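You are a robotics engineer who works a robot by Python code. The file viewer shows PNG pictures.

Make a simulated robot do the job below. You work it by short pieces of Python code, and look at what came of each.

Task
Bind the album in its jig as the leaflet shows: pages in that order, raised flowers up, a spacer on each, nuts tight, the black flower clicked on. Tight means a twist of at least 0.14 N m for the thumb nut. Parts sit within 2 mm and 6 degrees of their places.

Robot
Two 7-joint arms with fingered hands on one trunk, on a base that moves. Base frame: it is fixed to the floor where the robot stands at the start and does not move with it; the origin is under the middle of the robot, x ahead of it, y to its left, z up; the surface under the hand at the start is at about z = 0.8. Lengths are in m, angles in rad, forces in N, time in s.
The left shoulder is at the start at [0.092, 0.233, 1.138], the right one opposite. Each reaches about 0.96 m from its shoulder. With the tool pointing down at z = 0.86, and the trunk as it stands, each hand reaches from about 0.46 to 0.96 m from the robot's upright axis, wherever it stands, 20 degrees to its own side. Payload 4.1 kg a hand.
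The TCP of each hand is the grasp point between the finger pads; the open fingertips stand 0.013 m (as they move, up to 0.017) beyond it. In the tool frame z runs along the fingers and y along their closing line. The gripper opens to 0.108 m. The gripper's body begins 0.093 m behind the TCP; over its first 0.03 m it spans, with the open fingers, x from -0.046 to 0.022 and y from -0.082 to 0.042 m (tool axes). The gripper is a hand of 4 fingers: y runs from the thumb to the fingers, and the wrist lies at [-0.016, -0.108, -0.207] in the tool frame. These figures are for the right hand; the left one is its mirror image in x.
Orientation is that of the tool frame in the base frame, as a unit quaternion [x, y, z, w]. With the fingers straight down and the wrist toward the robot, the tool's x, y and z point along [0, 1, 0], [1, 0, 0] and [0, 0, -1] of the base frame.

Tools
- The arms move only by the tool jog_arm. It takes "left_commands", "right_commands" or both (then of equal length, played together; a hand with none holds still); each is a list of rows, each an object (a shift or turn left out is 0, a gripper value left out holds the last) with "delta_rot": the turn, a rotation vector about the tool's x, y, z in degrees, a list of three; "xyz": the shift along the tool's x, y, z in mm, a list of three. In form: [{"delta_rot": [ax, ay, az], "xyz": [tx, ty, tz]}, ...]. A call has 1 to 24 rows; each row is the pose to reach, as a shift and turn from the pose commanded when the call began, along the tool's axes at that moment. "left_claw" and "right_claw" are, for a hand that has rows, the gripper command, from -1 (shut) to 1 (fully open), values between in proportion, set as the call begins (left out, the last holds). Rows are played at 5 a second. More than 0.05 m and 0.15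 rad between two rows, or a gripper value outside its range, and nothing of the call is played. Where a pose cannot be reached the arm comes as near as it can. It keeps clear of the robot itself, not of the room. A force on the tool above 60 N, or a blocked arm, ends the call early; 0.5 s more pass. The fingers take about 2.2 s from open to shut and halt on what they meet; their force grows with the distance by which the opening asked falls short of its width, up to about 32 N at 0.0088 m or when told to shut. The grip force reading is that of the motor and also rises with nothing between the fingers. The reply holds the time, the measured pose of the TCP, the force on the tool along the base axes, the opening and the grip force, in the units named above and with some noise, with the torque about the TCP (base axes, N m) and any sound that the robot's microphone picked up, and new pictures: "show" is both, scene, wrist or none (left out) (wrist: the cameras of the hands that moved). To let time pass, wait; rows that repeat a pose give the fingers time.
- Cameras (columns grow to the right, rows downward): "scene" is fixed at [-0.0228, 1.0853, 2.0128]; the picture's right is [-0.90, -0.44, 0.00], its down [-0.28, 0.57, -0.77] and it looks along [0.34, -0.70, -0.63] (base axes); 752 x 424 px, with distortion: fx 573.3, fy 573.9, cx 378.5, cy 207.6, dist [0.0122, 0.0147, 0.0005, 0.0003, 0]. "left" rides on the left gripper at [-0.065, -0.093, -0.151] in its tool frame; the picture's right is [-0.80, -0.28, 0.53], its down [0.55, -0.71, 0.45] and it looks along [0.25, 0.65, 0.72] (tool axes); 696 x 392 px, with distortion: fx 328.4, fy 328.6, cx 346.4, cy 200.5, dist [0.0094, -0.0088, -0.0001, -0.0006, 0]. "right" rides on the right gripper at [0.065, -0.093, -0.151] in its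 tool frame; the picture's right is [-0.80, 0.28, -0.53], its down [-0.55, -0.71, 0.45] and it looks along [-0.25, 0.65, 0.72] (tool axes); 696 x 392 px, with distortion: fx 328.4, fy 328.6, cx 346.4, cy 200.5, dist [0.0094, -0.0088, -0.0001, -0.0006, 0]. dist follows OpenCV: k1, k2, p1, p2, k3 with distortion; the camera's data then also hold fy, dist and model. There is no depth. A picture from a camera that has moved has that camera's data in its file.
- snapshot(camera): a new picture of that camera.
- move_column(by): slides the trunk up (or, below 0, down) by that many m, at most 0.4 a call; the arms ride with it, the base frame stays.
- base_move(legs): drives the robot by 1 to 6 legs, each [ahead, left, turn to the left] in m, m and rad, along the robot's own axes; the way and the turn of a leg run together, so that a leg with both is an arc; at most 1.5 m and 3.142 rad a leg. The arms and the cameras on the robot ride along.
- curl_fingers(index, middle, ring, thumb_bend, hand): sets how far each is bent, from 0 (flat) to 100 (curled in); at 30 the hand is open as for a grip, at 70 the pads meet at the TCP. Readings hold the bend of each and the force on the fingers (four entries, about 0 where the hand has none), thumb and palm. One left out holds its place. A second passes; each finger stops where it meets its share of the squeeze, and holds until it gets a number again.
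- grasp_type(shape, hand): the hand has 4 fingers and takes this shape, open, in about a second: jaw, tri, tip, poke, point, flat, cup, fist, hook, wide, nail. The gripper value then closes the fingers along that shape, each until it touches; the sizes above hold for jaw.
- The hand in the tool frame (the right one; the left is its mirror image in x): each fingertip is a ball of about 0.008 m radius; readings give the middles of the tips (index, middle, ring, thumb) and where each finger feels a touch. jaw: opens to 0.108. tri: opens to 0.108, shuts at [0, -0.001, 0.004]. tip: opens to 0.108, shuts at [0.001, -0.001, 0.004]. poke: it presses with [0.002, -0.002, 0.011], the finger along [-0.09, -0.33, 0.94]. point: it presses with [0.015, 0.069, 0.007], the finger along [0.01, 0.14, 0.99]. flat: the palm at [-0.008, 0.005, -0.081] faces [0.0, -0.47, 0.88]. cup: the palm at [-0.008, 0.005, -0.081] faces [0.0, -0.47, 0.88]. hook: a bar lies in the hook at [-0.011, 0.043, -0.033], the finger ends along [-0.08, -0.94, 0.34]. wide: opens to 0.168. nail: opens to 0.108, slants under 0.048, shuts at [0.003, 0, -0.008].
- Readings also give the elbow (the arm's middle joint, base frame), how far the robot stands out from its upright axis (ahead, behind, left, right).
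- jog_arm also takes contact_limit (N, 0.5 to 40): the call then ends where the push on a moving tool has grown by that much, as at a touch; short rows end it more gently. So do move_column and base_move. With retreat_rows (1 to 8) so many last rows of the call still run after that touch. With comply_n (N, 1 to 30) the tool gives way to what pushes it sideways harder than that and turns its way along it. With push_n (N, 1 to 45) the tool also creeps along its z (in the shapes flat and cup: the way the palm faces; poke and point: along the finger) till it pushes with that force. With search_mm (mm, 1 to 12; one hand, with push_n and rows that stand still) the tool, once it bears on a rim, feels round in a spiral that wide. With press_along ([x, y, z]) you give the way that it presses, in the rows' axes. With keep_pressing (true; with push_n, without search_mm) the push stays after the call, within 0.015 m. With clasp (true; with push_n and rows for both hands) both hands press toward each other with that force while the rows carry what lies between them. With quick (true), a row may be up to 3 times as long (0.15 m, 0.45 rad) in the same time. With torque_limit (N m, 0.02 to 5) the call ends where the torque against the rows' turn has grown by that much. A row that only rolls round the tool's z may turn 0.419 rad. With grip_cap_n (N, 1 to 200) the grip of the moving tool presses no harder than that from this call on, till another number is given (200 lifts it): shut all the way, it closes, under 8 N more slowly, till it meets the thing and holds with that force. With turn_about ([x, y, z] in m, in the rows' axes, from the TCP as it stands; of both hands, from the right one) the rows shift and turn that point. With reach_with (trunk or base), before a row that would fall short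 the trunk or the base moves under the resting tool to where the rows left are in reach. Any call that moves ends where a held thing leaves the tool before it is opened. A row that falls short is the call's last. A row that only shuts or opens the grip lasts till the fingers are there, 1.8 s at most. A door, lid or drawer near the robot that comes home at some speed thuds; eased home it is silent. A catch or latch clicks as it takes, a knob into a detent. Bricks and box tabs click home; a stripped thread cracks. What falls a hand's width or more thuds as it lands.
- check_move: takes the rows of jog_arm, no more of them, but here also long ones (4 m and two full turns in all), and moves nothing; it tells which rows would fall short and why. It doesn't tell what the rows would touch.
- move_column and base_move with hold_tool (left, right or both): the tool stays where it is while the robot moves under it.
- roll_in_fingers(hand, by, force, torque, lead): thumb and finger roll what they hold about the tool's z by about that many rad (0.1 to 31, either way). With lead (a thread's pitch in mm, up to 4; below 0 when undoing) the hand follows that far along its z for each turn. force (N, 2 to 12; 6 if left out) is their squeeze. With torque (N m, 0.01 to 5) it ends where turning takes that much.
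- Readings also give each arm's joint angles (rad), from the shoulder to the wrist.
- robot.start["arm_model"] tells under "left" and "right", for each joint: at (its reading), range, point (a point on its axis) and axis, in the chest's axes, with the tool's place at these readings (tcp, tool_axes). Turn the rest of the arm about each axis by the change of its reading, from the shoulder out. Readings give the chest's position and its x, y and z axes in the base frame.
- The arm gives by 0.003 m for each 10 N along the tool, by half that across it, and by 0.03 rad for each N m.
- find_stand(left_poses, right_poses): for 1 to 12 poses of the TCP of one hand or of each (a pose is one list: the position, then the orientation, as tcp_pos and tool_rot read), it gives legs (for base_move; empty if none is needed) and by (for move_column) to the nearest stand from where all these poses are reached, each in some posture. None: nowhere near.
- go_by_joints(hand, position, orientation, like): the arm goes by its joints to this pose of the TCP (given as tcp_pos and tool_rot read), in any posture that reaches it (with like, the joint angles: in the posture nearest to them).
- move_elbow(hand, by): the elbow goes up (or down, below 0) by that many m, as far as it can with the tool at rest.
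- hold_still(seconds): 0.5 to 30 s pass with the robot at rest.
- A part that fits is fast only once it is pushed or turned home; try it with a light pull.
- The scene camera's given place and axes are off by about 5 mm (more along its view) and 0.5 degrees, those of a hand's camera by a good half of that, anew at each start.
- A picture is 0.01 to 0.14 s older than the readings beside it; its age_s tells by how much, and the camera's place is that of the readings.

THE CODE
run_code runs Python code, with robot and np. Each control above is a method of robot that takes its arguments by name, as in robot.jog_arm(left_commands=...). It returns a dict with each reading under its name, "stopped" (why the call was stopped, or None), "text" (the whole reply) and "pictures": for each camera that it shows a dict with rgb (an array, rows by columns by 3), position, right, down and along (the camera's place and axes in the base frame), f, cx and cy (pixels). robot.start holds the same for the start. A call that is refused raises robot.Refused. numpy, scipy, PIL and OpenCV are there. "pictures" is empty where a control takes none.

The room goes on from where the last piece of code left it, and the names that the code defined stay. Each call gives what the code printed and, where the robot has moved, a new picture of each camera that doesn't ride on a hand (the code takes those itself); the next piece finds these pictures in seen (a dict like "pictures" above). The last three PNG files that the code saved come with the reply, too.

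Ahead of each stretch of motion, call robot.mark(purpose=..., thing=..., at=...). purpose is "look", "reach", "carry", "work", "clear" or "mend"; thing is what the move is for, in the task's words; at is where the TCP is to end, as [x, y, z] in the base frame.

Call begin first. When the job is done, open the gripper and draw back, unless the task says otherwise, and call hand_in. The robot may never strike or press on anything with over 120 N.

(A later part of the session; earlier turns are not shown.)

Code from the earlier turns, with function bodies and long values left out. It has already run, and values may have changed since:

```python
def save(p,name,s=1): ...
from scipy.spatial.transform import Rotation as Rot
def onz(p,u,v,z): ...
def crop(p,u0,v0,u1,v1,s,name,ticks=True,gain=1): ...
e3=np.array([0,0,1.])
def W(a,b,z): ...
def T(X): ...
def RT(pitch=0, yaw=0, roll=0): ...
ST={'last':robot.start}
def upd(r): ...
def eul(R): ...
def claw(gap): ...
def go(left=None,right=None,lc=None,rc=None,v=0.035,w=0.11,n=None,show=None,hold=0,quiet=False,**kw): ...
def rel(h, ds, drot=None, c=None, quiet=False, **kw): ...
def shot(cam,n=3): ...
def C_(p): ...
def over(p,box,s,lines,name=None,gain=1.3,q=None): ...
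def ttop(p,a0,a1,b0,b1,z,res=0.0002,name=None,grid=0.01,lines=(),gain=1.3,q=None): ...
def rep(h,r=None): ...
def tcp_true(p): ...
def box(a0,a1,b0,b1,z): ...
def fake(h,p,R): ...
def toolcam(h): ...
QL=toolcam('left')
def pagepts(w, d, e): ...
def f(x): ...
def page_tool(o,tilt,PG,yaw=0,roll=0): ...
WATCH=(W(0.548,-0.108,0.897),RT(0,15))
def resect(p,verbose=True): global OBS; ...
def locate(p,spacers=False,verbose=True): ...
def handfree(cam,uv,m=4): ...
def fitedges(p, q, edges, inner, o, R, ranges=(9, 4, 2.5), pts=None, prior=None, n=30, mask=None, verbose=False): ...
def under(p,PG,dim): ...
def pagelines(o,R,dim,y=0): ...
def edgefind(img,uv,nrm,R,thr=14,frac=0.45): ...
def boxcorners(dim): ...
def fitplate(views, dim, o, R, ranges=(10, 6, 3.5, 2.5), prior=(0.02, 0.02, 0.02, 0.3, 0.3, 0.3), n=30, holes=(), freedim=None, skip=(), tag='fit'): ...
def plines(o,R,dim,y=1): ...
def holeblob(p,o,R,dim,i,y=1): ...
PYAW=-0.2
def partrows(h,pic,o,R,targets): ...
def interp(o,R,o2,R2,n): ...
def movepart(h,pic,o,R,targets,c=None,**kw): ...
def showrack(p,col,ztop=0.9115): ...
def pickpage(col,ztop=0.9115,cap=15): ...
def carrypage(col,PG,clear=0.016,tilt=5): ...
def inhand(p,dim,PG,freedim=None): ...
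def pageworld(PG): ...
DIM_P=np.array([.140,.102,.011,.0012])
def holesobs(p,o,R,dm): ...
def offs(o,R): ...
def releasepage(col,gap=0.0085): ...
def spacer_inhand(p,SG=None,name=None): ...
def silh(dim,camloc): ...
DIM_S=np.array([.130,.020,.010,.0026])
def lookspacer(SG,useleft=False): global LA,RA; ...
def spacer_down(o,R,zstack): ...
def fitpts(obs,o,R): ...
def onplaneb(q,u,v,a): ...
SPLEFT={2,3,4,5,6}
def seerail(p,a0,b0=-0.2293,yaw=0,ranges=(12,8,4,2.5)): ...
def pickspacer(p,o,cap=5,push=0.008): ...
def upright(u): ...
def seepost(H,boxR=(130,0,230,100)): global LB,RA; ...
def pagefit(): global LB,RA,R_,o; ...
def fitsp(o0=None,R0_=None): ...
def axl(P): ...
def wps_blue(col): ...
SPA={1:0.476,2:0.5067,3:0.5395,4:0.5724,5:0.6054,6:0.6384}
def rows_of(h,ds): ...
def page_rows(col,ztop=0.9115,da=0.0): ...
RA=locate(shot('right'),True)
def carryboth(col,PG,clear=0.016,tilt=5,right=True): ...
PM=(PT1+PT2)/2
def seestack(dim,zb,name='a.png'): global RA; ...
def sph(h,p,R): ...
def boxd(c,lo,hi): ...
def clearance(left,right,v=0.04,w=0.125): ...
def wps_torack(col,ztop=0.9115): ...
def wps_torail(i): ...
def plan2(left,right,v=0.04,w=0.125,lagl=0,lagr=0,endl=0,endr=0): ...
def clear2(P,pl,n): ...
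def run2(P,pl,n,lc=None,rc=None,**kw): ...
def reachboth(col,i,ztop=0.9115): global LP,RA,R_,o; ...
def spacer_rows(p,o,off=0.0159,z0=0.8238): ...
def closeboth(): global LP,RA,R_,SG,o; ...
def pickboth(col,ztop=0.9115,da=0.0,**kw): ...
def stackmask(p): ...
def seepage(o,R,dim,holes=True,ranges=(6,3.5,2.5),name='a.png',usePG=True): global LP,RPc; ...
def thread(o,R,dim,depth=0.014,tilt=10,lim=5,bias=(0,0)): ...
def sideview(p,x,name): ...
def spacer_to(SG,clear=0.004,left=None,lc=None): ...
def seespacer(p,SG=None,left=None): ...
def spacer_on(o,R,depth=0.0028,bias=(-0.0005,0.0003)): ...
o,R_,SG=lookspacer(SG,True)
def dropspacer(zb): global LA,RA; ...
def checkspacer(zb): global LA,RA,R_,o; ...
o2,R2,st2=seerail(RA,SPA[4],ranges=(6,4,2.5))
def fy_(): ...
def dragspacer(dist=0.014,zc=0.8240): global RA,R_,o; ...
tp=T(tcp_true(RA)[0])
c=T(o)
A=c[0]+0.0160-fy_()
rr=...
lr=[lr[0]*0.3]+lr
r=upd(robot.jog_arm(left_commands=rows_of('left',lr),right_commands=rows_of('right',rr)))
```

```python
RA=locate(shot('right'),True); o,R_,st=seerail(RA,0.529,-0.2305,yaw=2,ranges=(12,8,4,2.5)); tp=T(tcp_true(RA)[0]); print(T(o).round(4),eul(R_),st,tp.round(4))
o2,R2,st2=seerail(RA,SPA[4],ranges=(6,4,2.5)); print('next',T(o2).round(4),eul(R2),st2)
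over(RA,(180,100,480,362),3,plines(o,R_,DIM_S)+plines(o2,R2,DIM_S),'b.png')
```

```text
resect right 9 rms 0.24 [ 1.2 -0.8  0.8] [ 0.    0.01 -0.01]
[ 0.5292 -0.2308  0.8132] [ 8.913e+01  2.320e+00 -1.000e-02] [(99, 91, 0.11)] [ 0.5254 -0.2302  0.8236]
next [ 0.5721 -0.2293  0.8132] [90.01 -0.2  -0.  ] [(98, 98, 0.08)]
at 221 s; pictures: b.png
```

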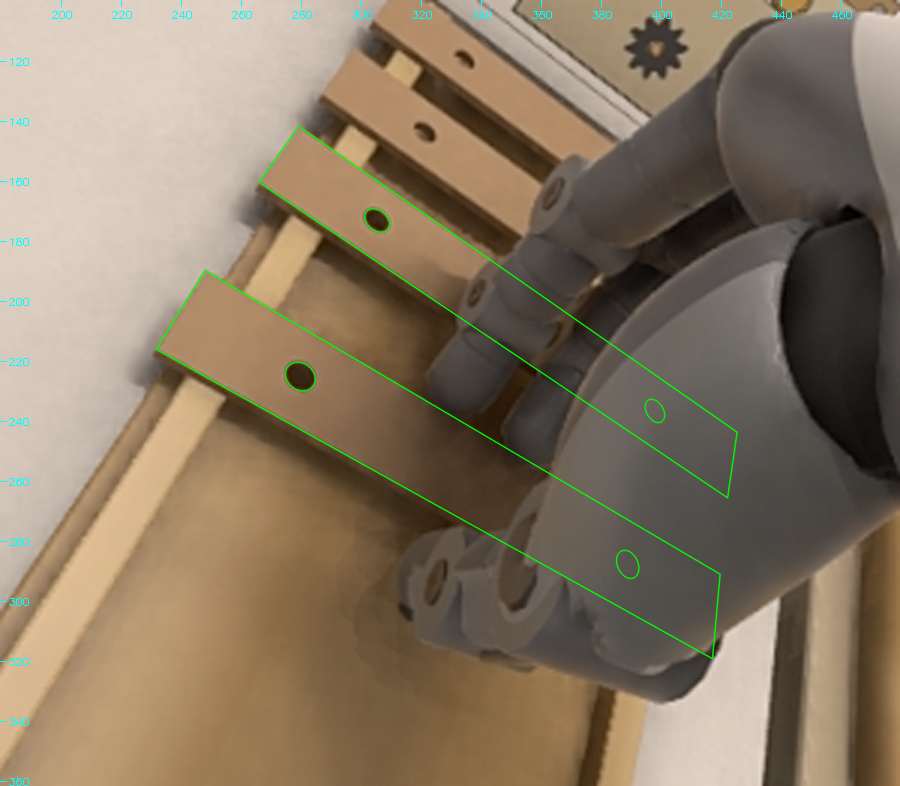

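```python
r=rel('right',[(0,0,0.005),(0.001,0,0.0075),(0.004,0,0.007),(0.004,0,0.003),(0.004,0,-0.0003)])
if max(r['right_finger forces'])<1.5: print(closeboth())
```

```text
right t 221.9 T [ 0.5272 -0.2295  0.8168] pyr [0.46 0.04 0.26] F [-0.3  0.1  1.9] M [-0.02 -0.03  0.  ] gap 0.0253 ff [0.0, 0.9, 0.0, 0.0, 0.6, 0.1] stop None
  extra {'right_touch': [None, [-0.0107, 0.0271, 0.0075], None, [0.0034, -0.0241, 0.0123]]}
left t 223.4 T [0.6155 0.2809 0.9055] pyr [-0.86  0.   -0.  ] F [ 0.3 -0.   0.1] M [ 0.01 -0.02 -0.01] gap 0.0004 ff [6.3, 5.7, 0.0, 0.0, 11.9, 0.0] stop None
  extra {'left_touch': [[-0.0107, -0.0003, 0.0038], [0.0093, 0.0004, 0.0036], None, [-0.0009, -0.0013, 0.0028]], 'right_touch': [[0.0095, 0.0086, 0.003], [-0.0102, 0.0091, 0.0066], None, [-0.0006, -0.0129, 0.0038]]}
right t 223.4 T [ 0.527  -0.2295  0.8168] pyr [0.46 0.01 0.22] F [ 0.  -0.2  1.9] M [-0.03  0.01  0.  ] gap 0.0154 ff [2.2, 4.0, 0.0, 0.0, 5.4, 0.0] stop None
  extra {'left_touch': [[-0.0107, -0.0003, 0.0038], [0.0093, 0.0004, 0.0036], None, [-0.0009, -0.0013, 0.0028]], 'right_touch': [[0.0095, 0.0086, 0.003], [-0.0102, 0.0091, 0.0066], None, [-0.0006, -0.0129, 0.0038]]}
[[0.0096, 0.0135, 0.0042], [-0.0092, 0.0142, 0.0055], [-0.0276, -0.0062, -0.0669], [-0.0018, -0.0182, 0.0029]]
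resect right 9 rms 0.24 [ 0.9 -1.1  0.9] [-0.    0.   -0.04]
spacer in hand [-0.2 -1.9  5.7] [ 0.53 -1.02 -1.06] [(99, 99, 0.08)] 1 | world [89.94 -1.04 -0.82] R [ -22.7 -276.3  -50. ] L [ -21.5 -275.8  -51.2]
[ 0.5279 -0.2306  0.8177]
True
at 223 s; pictures: scene, b.png
```

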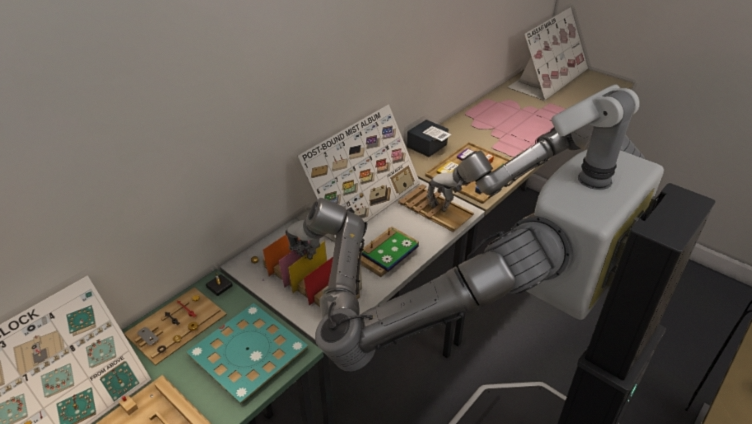

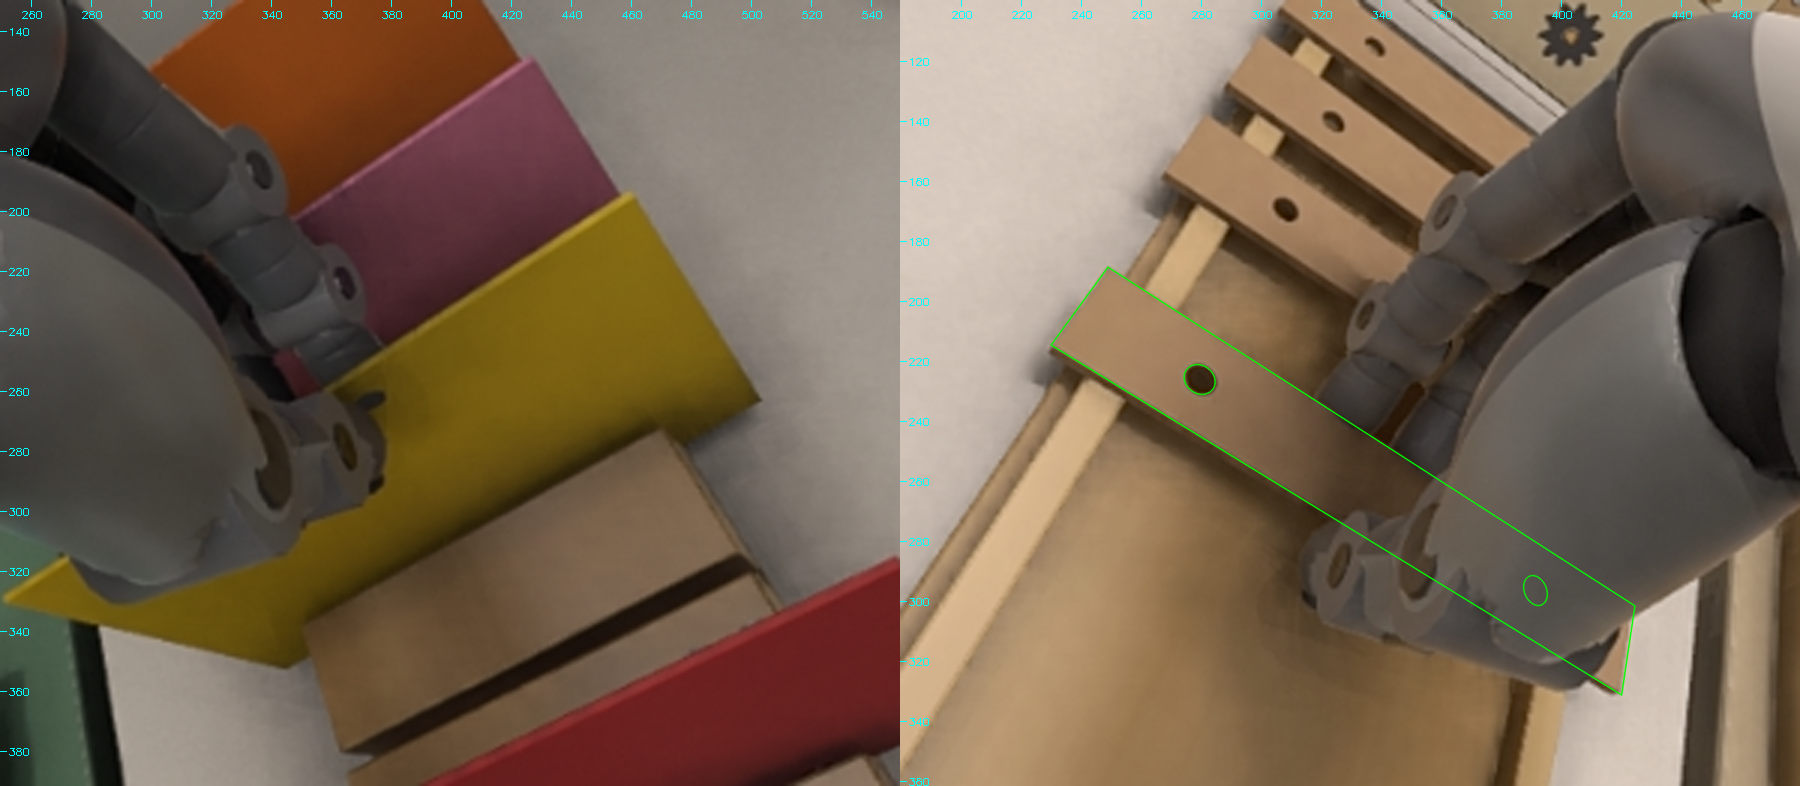

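```python
SG=(SG[0]*[1,1,0]+[0,0,0.0047],SG[1])
PG0=(np.array([0.0005,-0.011,0.0848]),Rot.from_rotvec(np.radians([6.5,-0.5,-1.3])).as_matrix())
def inhand(p,dim,PG,freedim=None):
    locate(p,verbose=False)
    o,R,dm,st=fitplate([(p,QL,stackmask(p))],dim,*PG,ranges=(16,10,6,3.5,2.5),prior=(.01,.003,.01,.3,.1,.15),freedim=freedim)
    print('inhand',(o*1000).round(1),np.degrees(Rot.from_matrix(R).as_rotvec()).round(2),st,dm.round(4)); return (o,R),dm
r=carryboth('yellow',PG0,clear=0.014)
PG,_=inhand(shot('left'),DIM_P,PG0)
o,R_=seepage(None,None,DIM_P)
```

```text
left t 226.1 T [0.5451 0.1504 1.0325] pyr [ 4.289e+01  3.900e-01 -1.000e-02] F [-0.   0.8  0. ] M [ 0.03  0.02 -0.01] gap 0.0007 ff [6.5, 5.3, 0.0, 0.0, 12.0, 0.0] stop stopped in row 12 (right hand): the held thing left the tool; the commanded pose is now the measured one
  extra {'left_touch': [[-0.0094, 0.001, 0.0028], [0.0097, 0.0001, 0.0033], None, [-0.0009, -0.001, 0.003]], 'stopped in row 12 (right hand)': 'the held thing left the tool; the commanded pose is now the measured one'}
right t 226.1 T [ 0.5344 -0.1787  0.8808] pyr [0.05 6.75 0.18] F [-0.3 -0.2 -1.1] M [ 0.01  0.01 -0.03] gap 0.0035 ff [0.1, 0.0, 0.0, 0.0, 0.0, 0.0] stop stopped in row 12 (right hand): the held thing left the tool; the commanded pose is now the measured one
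  extra {'left_touch': [[-0.0094, 0.001, 0.0028], [0.0097, 0.0001, 0.0033], None, [-0.0009, -0.001, 0.003]], 'stopped in row 12 (right hand)': 'the held thing left the tool; the commanded pose is now the measured one'}
inhand [  1.8 -12.2  86.9] [ 6.75  0.37 -3.31] [(91, 83, 0.18)] [0.14   0.102  0.011  0.0012]
  by hand  [36.08  3.18 -1.85] R [ 48.8 109.   97.9] L [ 44.1 109.3  95.3]
Traceback (most recent call last):
  File "code142", line 14, in seepage
    hs=holesobs(RPc,o,R,dim) if holes else []
       ~~~~~~~~^^^^^^^^^^^^^
  File "code69", line 6, in holesobs
    b=holeblob(p,o,R,dm,i)
  File "code61", line 58, in holeblob
    b=blob(p,o+R@np.array([(-.04,.04)[i],y*dim[3],0]),.0065,'any',n=R[:,1],frac=0.35); return b
  File "code16", line 15, in blob
    d[rr>k]=0; top_=np.percentile(d[d>0.3*d.max()],30); m=(d>frac*top_).astype(np.uint8)
                    ~~~~~~~~~~~~~^^^^^^^^^^^^^^^^^^^^^
IndexError: index -1 is out of bounds for axis 0 with size 0
at 226 s; pictures: scene
```

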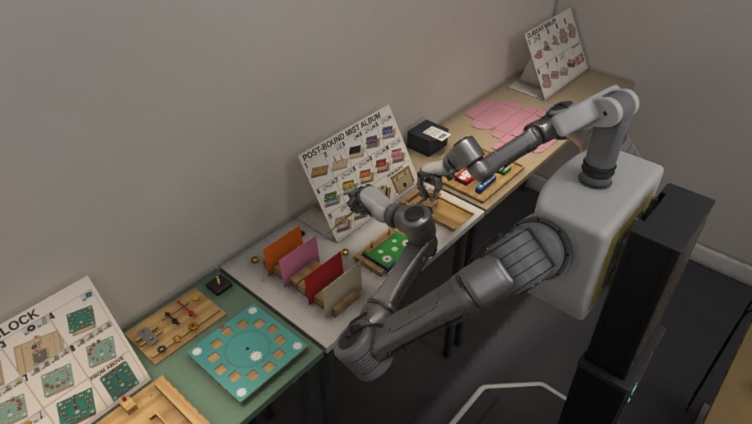

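```python
RA=locate(shot('right')); S=shot('scene',5); LP=shot('left')
save(RA,'a.png',2); crop(S,380,160,500,250,10,'b.png',gain=1.3); save(LP,'c.png',2); print(r['text'][-600:])
```

```text
resect right 17 rms 0.11 [ 2.3 -0.5  1. ] [-0.02  0.01 -0.11]
t angles: [0.911, 1.026, -1.29, 2.173, 0.487, -1.225, 1.403]
right_elbow: [0.1279, -0.5657, 1.1182]
left joints allow a turn about the tool's z of: [2.269, -1.571]
right joints allow a turn about the tool's z of: [1.571, -1.047]
trunk travel left (down, up): [-0.725, 0.215]
robot x, y, heading: [-0.0554, 0.0137, -0.266]
stands out: [0.651, 0.289, 0.543, 0.581]
chest position: [-0.0537, 0.0152, 1.2176]
chest axes: [[0.9653, -0.2612, -0.0038], [0.2612, 0.9653, 0.0003], [0.0036, -0.0013, 1.0]]
stopped in row 12 (right hand): the held thing left the tool; the commanded pose is now the measured one
at 226 s; pictures: a.png, b.png, c.png
```

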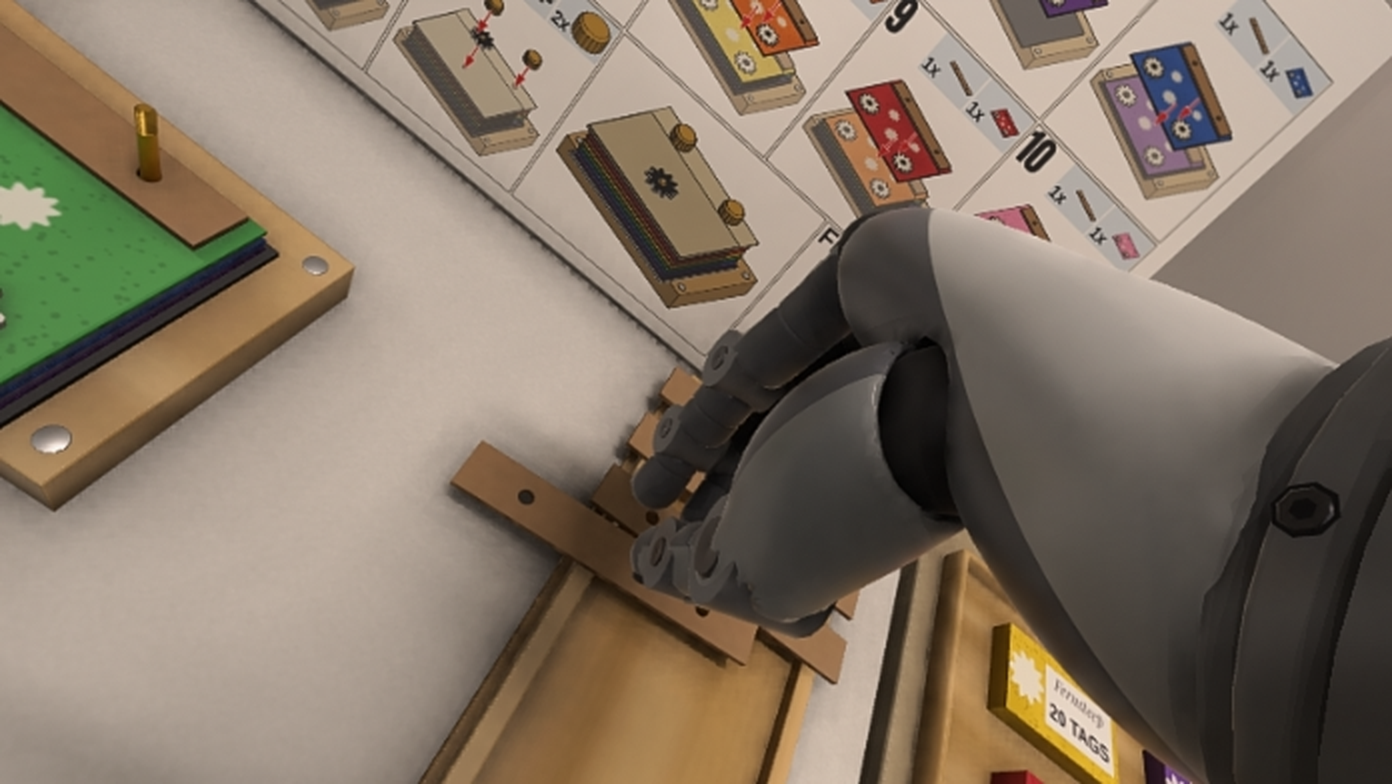

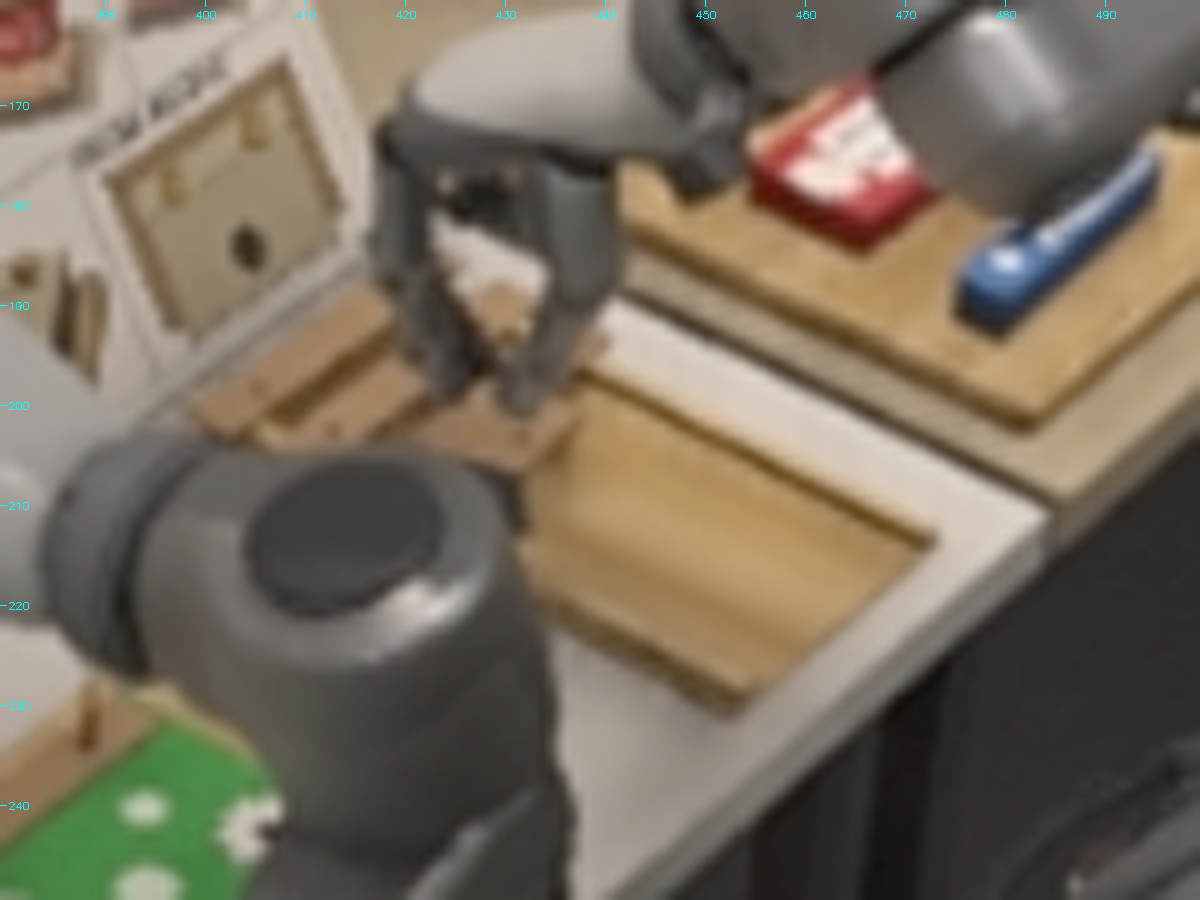

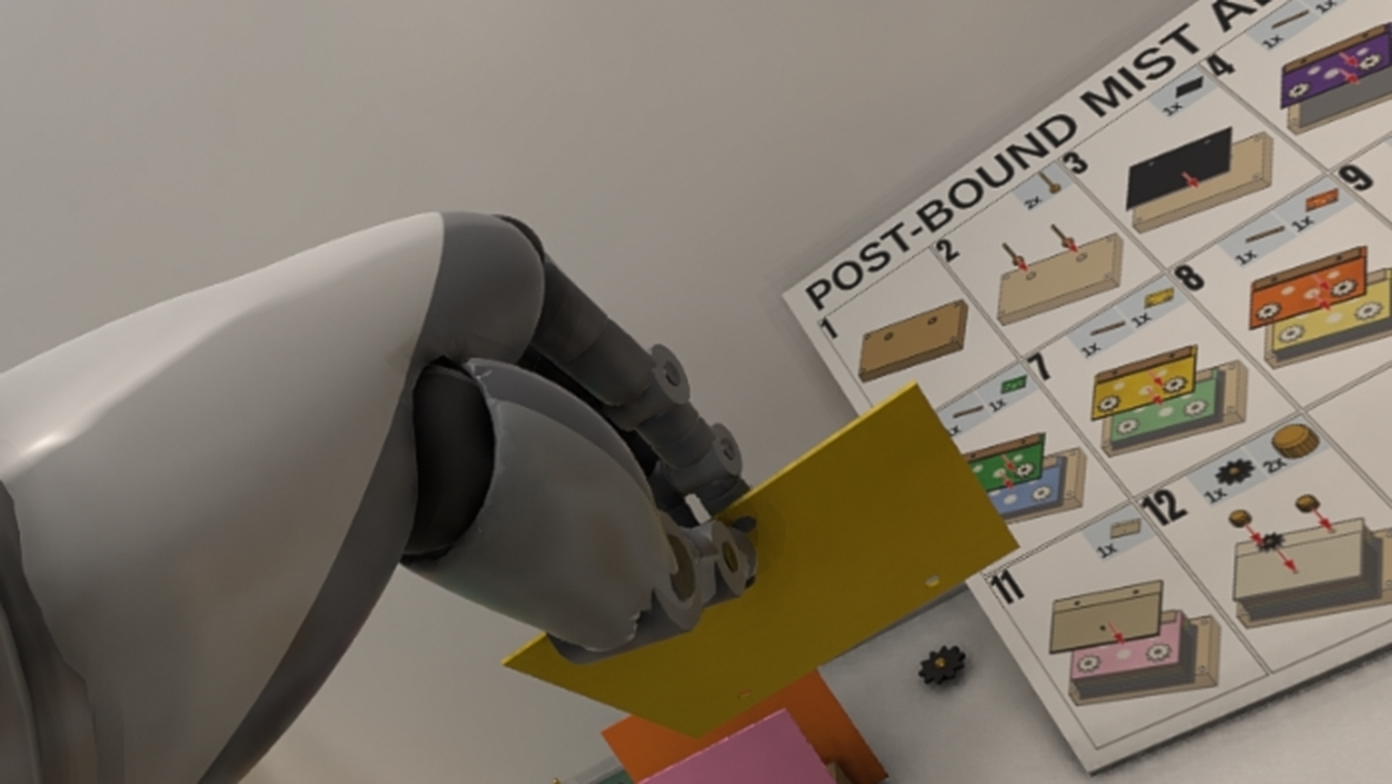

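```python
crop(RA,210,170,440,360,5,'a.png',gain=1.4)
q=C_(RA)
for z in (0.810,0.8158,0.82): print(z,[T(onz(q,u,v,z)).round(4) for u,v in((263,248.3),(351,305),(225.3,242.5),(241.7,220.5),(372,332))])
```

```text
0.81 [array([ 0.5503, -0.1446,  0.81  ]), array([ 0.5564, -0.2276,  0.81  ]), array([ 0.5366, -0.121 ,  0.81  ]), array([ 0.5581, -0.1196,  0.81  ]), array([ 0.5485, -0.2534,  0.81  ])]
0.8158 [array([ 0.5472, -0.1442,  0.8158]), array([ 0.5532, -0.2251,  0.8158]), array([ 0.5339, -0.1212,  0.8158]), array([ 0.5549, -0.1198,  0.8158]), array([ 0.5454, -0.2502,  0.8158])]
0.82 [array([ 0.545 , -0.1439,  0.82  ]), array([ 0.5508, -0.2232,  0.82  ]), array([ 0.5319, -0.1213,  0.82  ]), array([ 0.5525, -0.12  ,  0.82  ]), array([ 0.5432, -0.2478,  0.82  ])]
at 226 s; pictures: a.png
```

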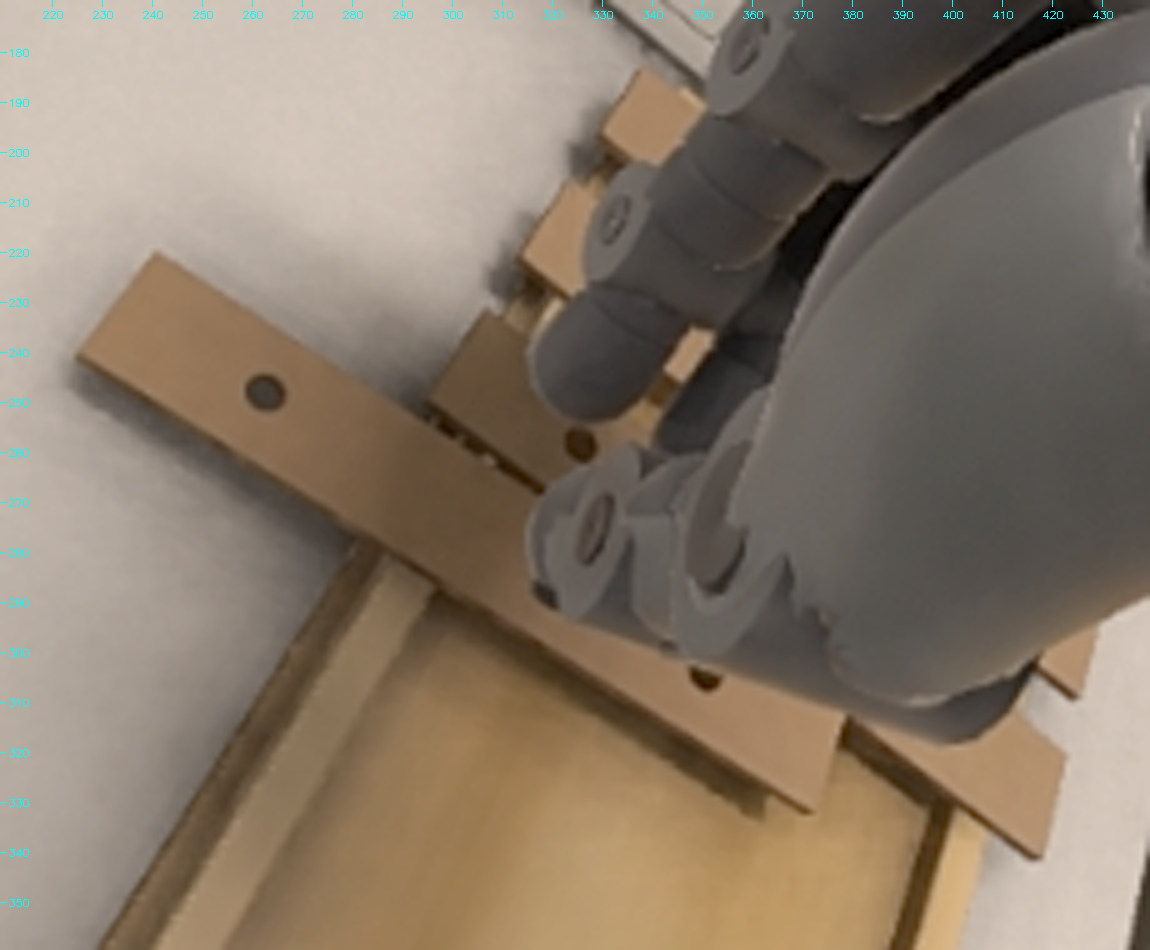

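```python
o,R_,dm,st=fitplate([(RA,C_(RA),None)],DIM_S,W(0.550,-0.1847,0.8135),RT(90,4.2),ranges=(6,4,2.5,2.5),prior=(.01,.01,.01,.05,.1,.2),n=60)
print(T(o).round(4),eul(R_),st)
o2,R2,st2=seerail(RA,0.574,ranges=(6,4,2.5)); print('next',T(o2).round(4),eul(R2),st2)
over(RA,(210,170,440,360),5,plines(o,R_,DIM_S)+plines(o2,R2,DIM_S),'a.png')
ttop(RA,0.49,0.66,-0.31,-0.10,0.8145,0.0002,'b.png')
```

```text
[ 0.5498 -0.1841  0.8145] [90.25  2.95 -3.14] [(120, 117, 0.07)]
next [ 0.5715 -0.2287  0.8133] [90.   -1.19 -0.15] [(76, 66, 0.11)]
at 226 s; pictures: a.png, b.png
```

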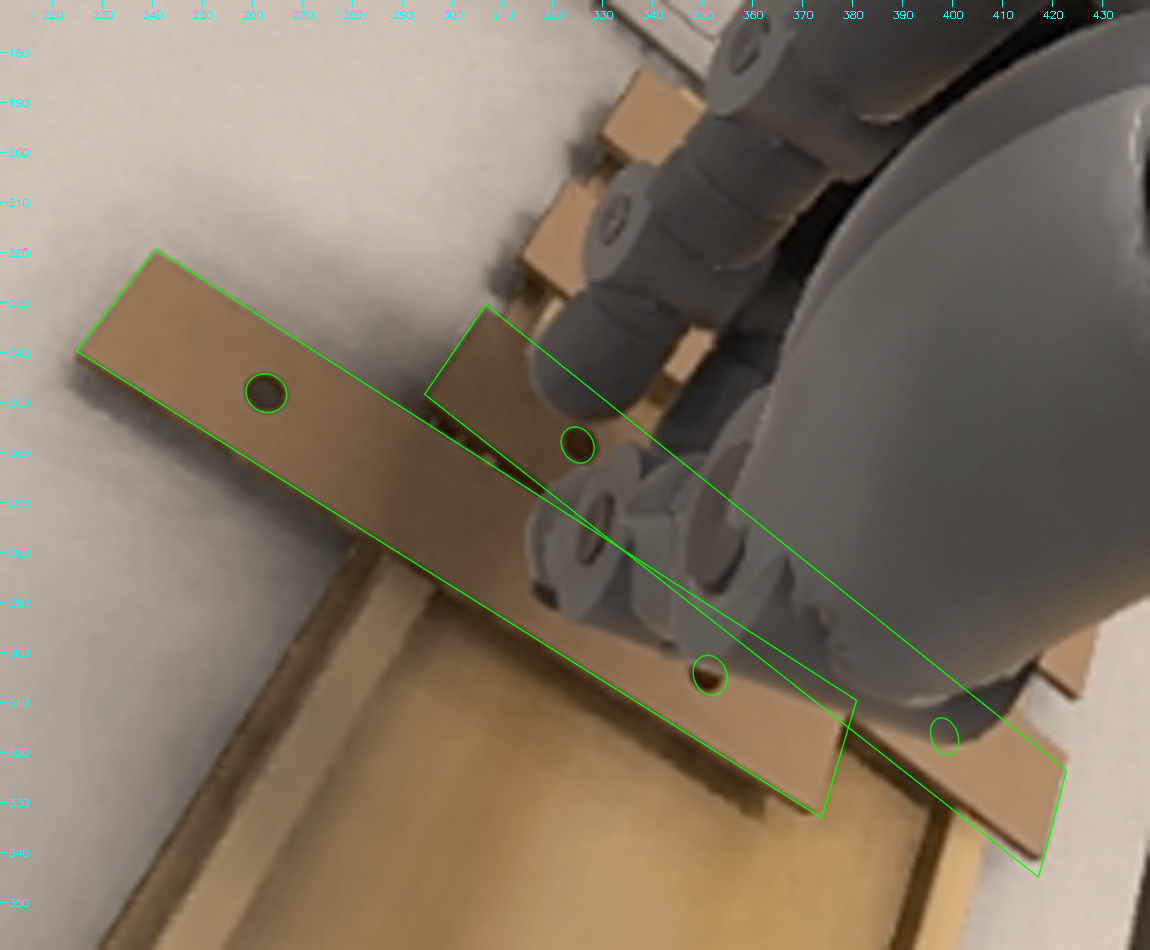

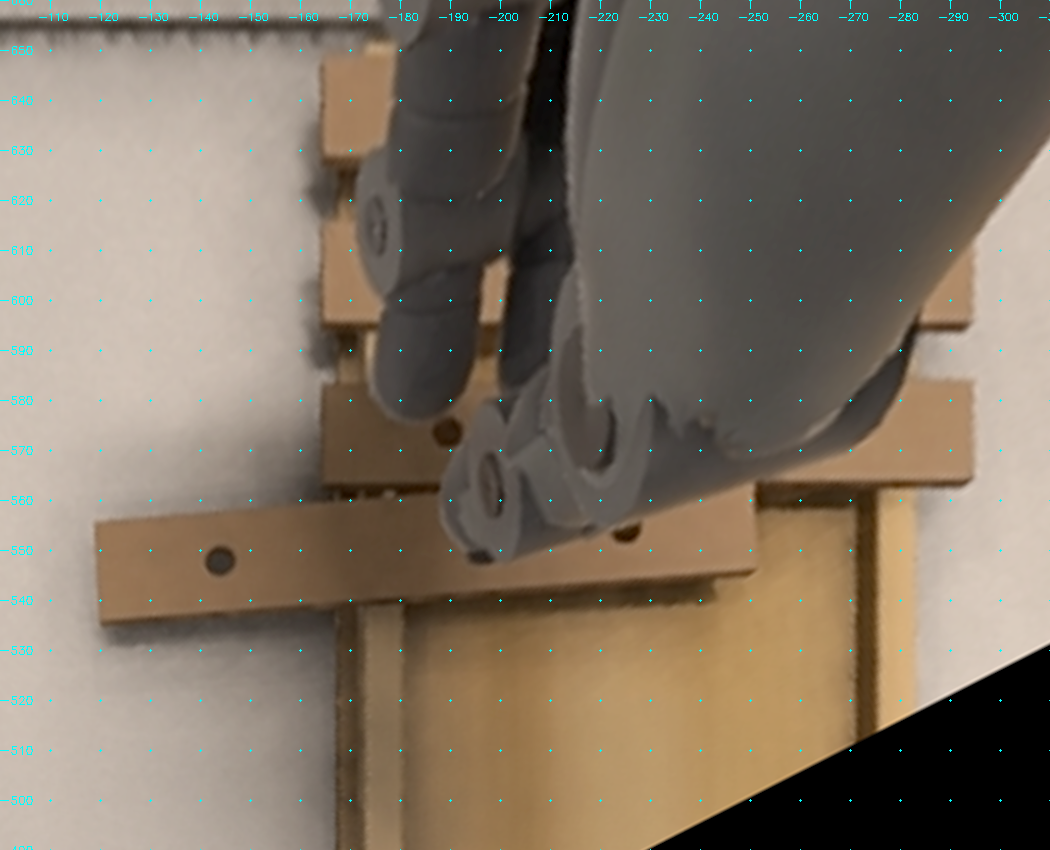

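```python
FALL=(o.copy(),R_.copy())
PG0=PG
pt,Rt=page_tool(PM+e3*0.014,5,PG0,PYAW)
robot.mark(purpose='carry',thing='yellow page',at=list(pt))
r=go(left=[(W(0.517,0.112,0.997),RT(58)),(W(0.472,0.058,0.927),RT(85)),(pt,Rt)],right=[WATCH],rc=claw(0.025),v=0.04,w=0.125)
PG,_=inhand(shot('left'),DIM_P,PG0)
o,R_=seepage(None,None,DIM_P)
```

```text
left t 228.6 T [0.458  0.0439 0.8825] pyr [91.28 -0.96  3.38] F [-0.3 -0.5 -0.3] M [-0.02 -0.01  0.01] gap 0.0 ff [6.4, 4.7, 0.0, 0.1, 11.2, 0.0] stop None
  extra {'left_touch': [[-0.0102, 0.0012, 0.0027], [0.0105, -0.0002, 0.0032], None, [-0.0011, -0.0013, 0.0028]]}
right t 228.6 T [ 0.5495 -0.1098  0.8984] pyr [ 0.04 14.88 -0.08] F [ 0.3 -0.  -0.2] M [0.01 0.   0.  ] gap 0.0234 ff [0.1, 0.0, 0.0, 0.1, 0.0, 0.1] stop None
  extra {'left_touch': [[-0.0102, 0.0012, 0.0027], [0.0105, -0.0002, 0.0032], None, [-0.0011, -0.0013, 0.0028]]}
inhand [  1.9 -16.   84.8] [ 9.41  0.03 -1.89] [(66, 62, 0.06)] [0.14   0.102  0.011  0.0012]
  by hand  [81.93 -0.86  1.4 ] R [-6.5 -0.2  6.6] L [-5.5  0.2  8.5]
  left cam [81.92 -0.88  1.42] R [-6.5 -0.2  6.5] L [-5.5  0.2  8.5] [(65, 61, 0.07)] 
  right cam [81.72 -0.68  1.73] R [-6.6 -0.1  6.2] L [-5.9  0.4  8.6] [(71, 71, 0.08)] 2
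  both     [82.06 -0.78  1.54] R [-6.8 -0.2  6.5] L [-5.9  0.3  8.6] [(70, 67, 0.13), (63, 60, 0.08)]
at 229 s; pictures: scene, a.png
```

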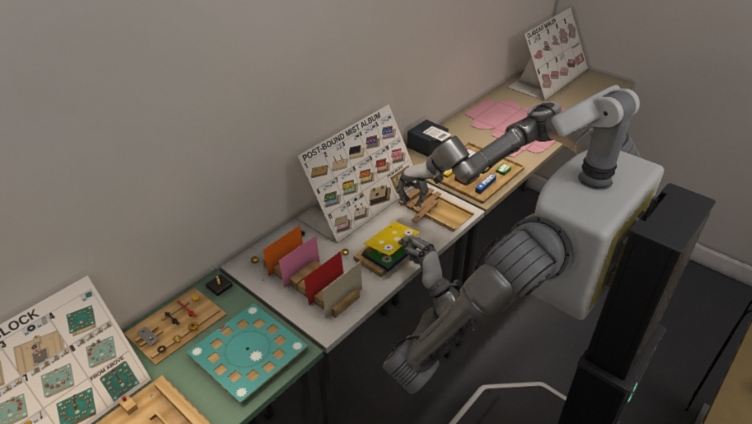

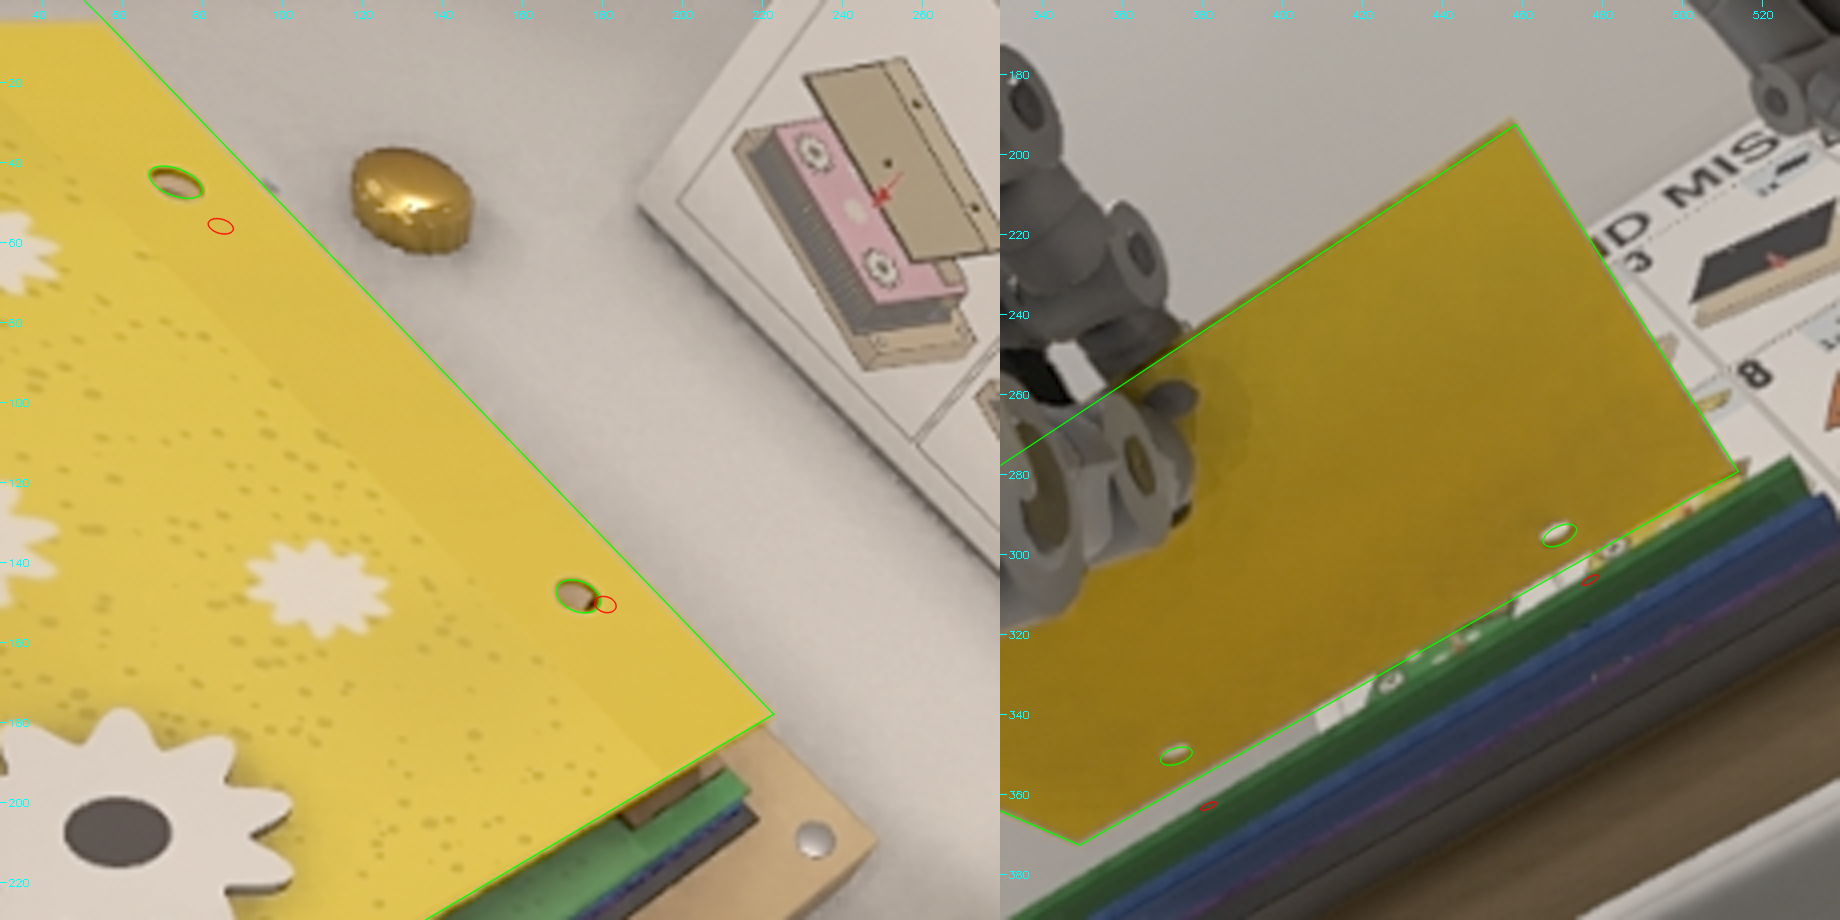

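```python
r=movepart('left',LP,o,R_,interp(o,R_,PM+W(-0.0026,0,0.003),RT(83,PYAW),2))
o,R_=seepage(None,None,DIM_P)
```

```text
left t 229.5 T [0.4622 0.0437 0.8774] pyr [ 9.265e+01 -6.000e-02  1.760e+00] F [0.4 0.6 0.6] M [-0.01 -0.    0.03] gap 0.0 ff [6.1, 5.5, 0.1, 0.0, 11.7, 0.0] stop None
  extra {'left_touch': [[-0.0098, 0.0009, 0.0028], [0.0091, -0.0006, 0.0028], None, [-0.0013, -0.0017, 0.0032]]}
  by hand  [ 8.328e+01 -3.000e-02 -1.900e-01] R [-1.2  0.3  3.8] L [-1.3  0.8  3.6]
  left cam [8.334e+01 4.400e-01 8.000e-02] R [-1.   0.8  3.7] L [-1.8  1.3  3.8] [(51, 48, 0.07)] 
  right cam [83.03  0.52  0.38] R [-1.1  1.4  3.2] L [-2.   1.9  3.8] [(74, 73, 0.1)] 2
  both     [83.14  0.54  0.33] R [-1.1  1.4  3.4] L [-2.1  1.8  3.8] [(74, 73, 0.14), (50, 33, 0.19)]
at 229 s; pictures: scene, a.png
```

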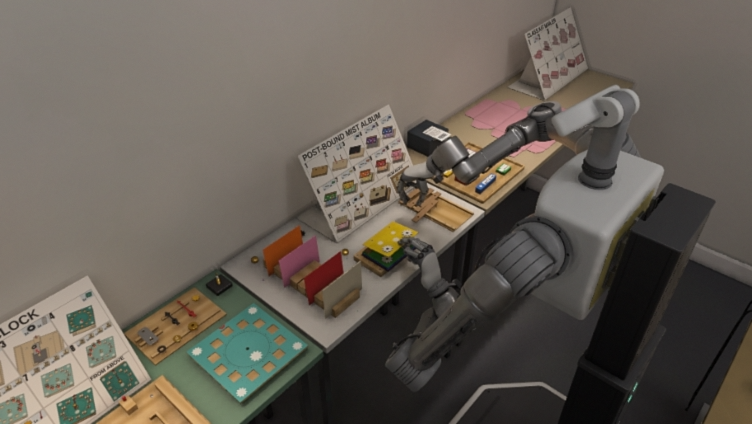

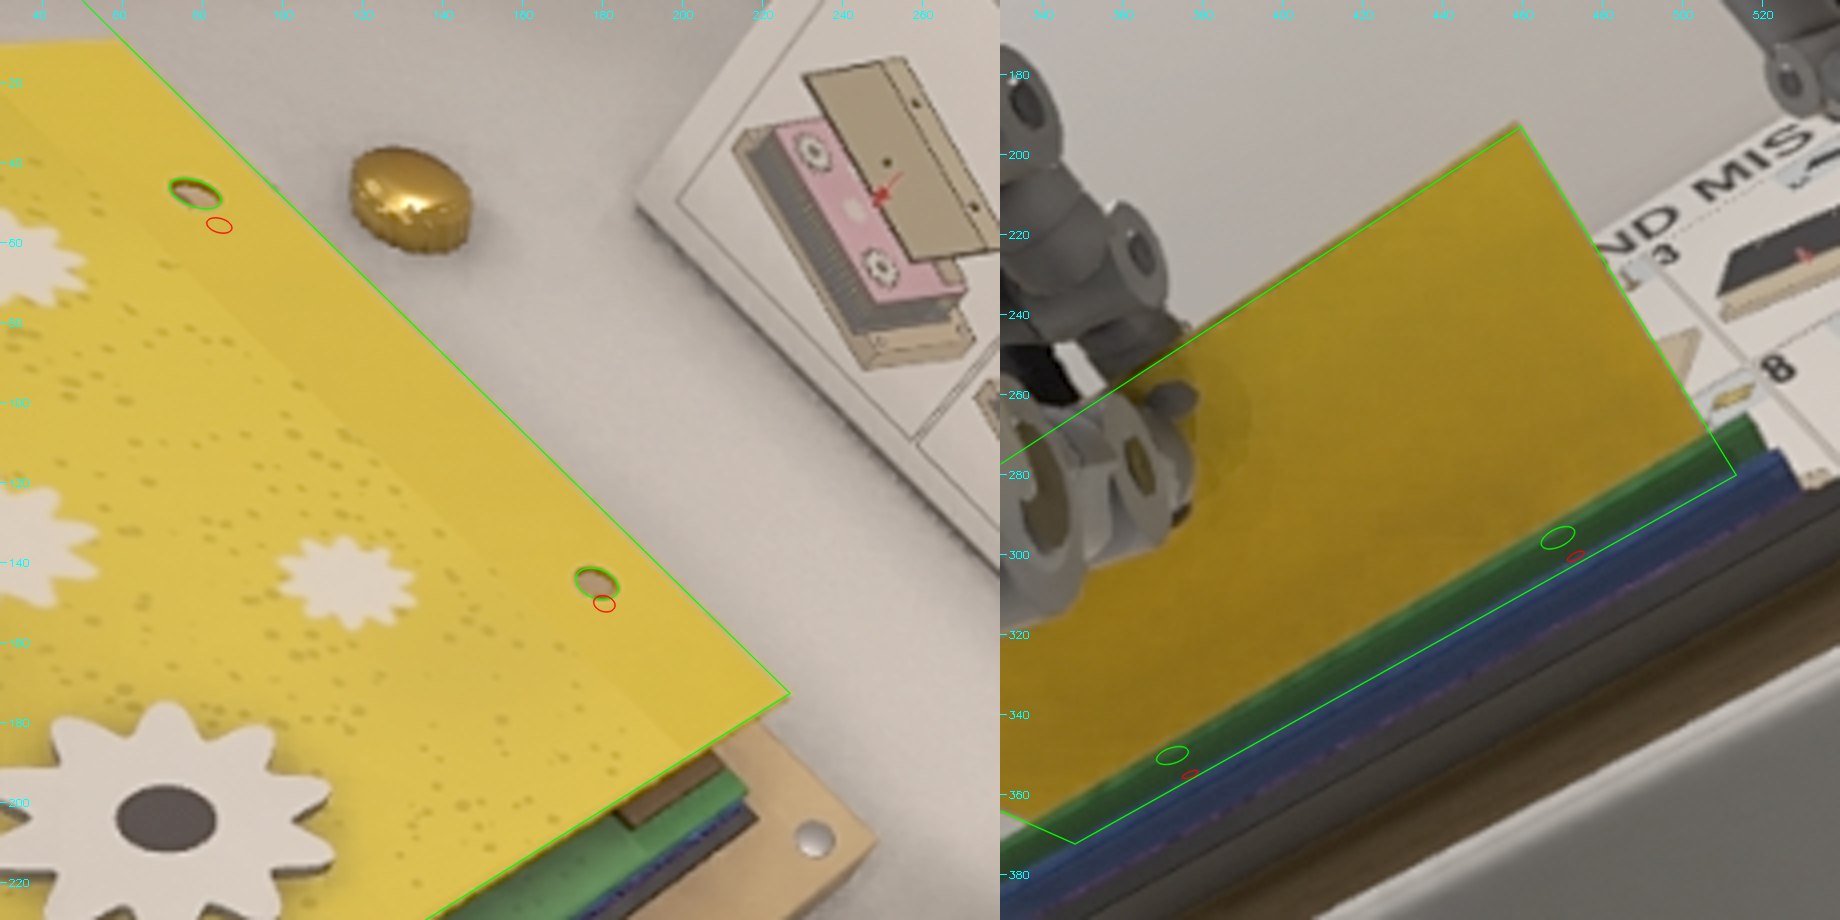

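```python
o,R_=thread(o,R_,DIM_P,depth=0.014,tilt=12,bias=(-0.0006,-0.0006))
```

```text
left t 231.2 T [0.4643 0.0443 0.8684] pyr [87.54 -0.92  1.47] F [0.4 0.4 0. ] M [-0.01 -0.01 -0.01] gap 0.0008 ff [5.9, 5.2, 0.0, 0.0, 11.0, 0.0] stop None
  extra {'left_touch': [[-0.0096, 0.0003, 0.0033], [0.009, -0.0001, 0.0038], None, [-0.001, -0.0012, 0.0027]]}
  by hand  [78.18 -0.67 -0.47] R [ -1.1  -0.1 -12.1] L [ -0.3   0.4 -12.7]
  left cam [78.86 -0.41  0.28] R [ -1.    0.4 -12. ] L [ -0.7   0.9 -11.6] [(40, 38, 0.04)] 
  right cam [ 7.869e+01 -4.000e-02  5.400e-01] R [ -1.1   0.4 -12.2] L [ -1.3   0.9 -11.4] [(77, 75, 0.07)] 0
  both     [78.83 -0.13  0.32] R [ -1.1   0.4 -12.2] L [ -1.1   0.9 -11.7] [(77, 73, 0.13), (40, 28, 0.27)]
at 231 s; pictures: scene, a.png
```

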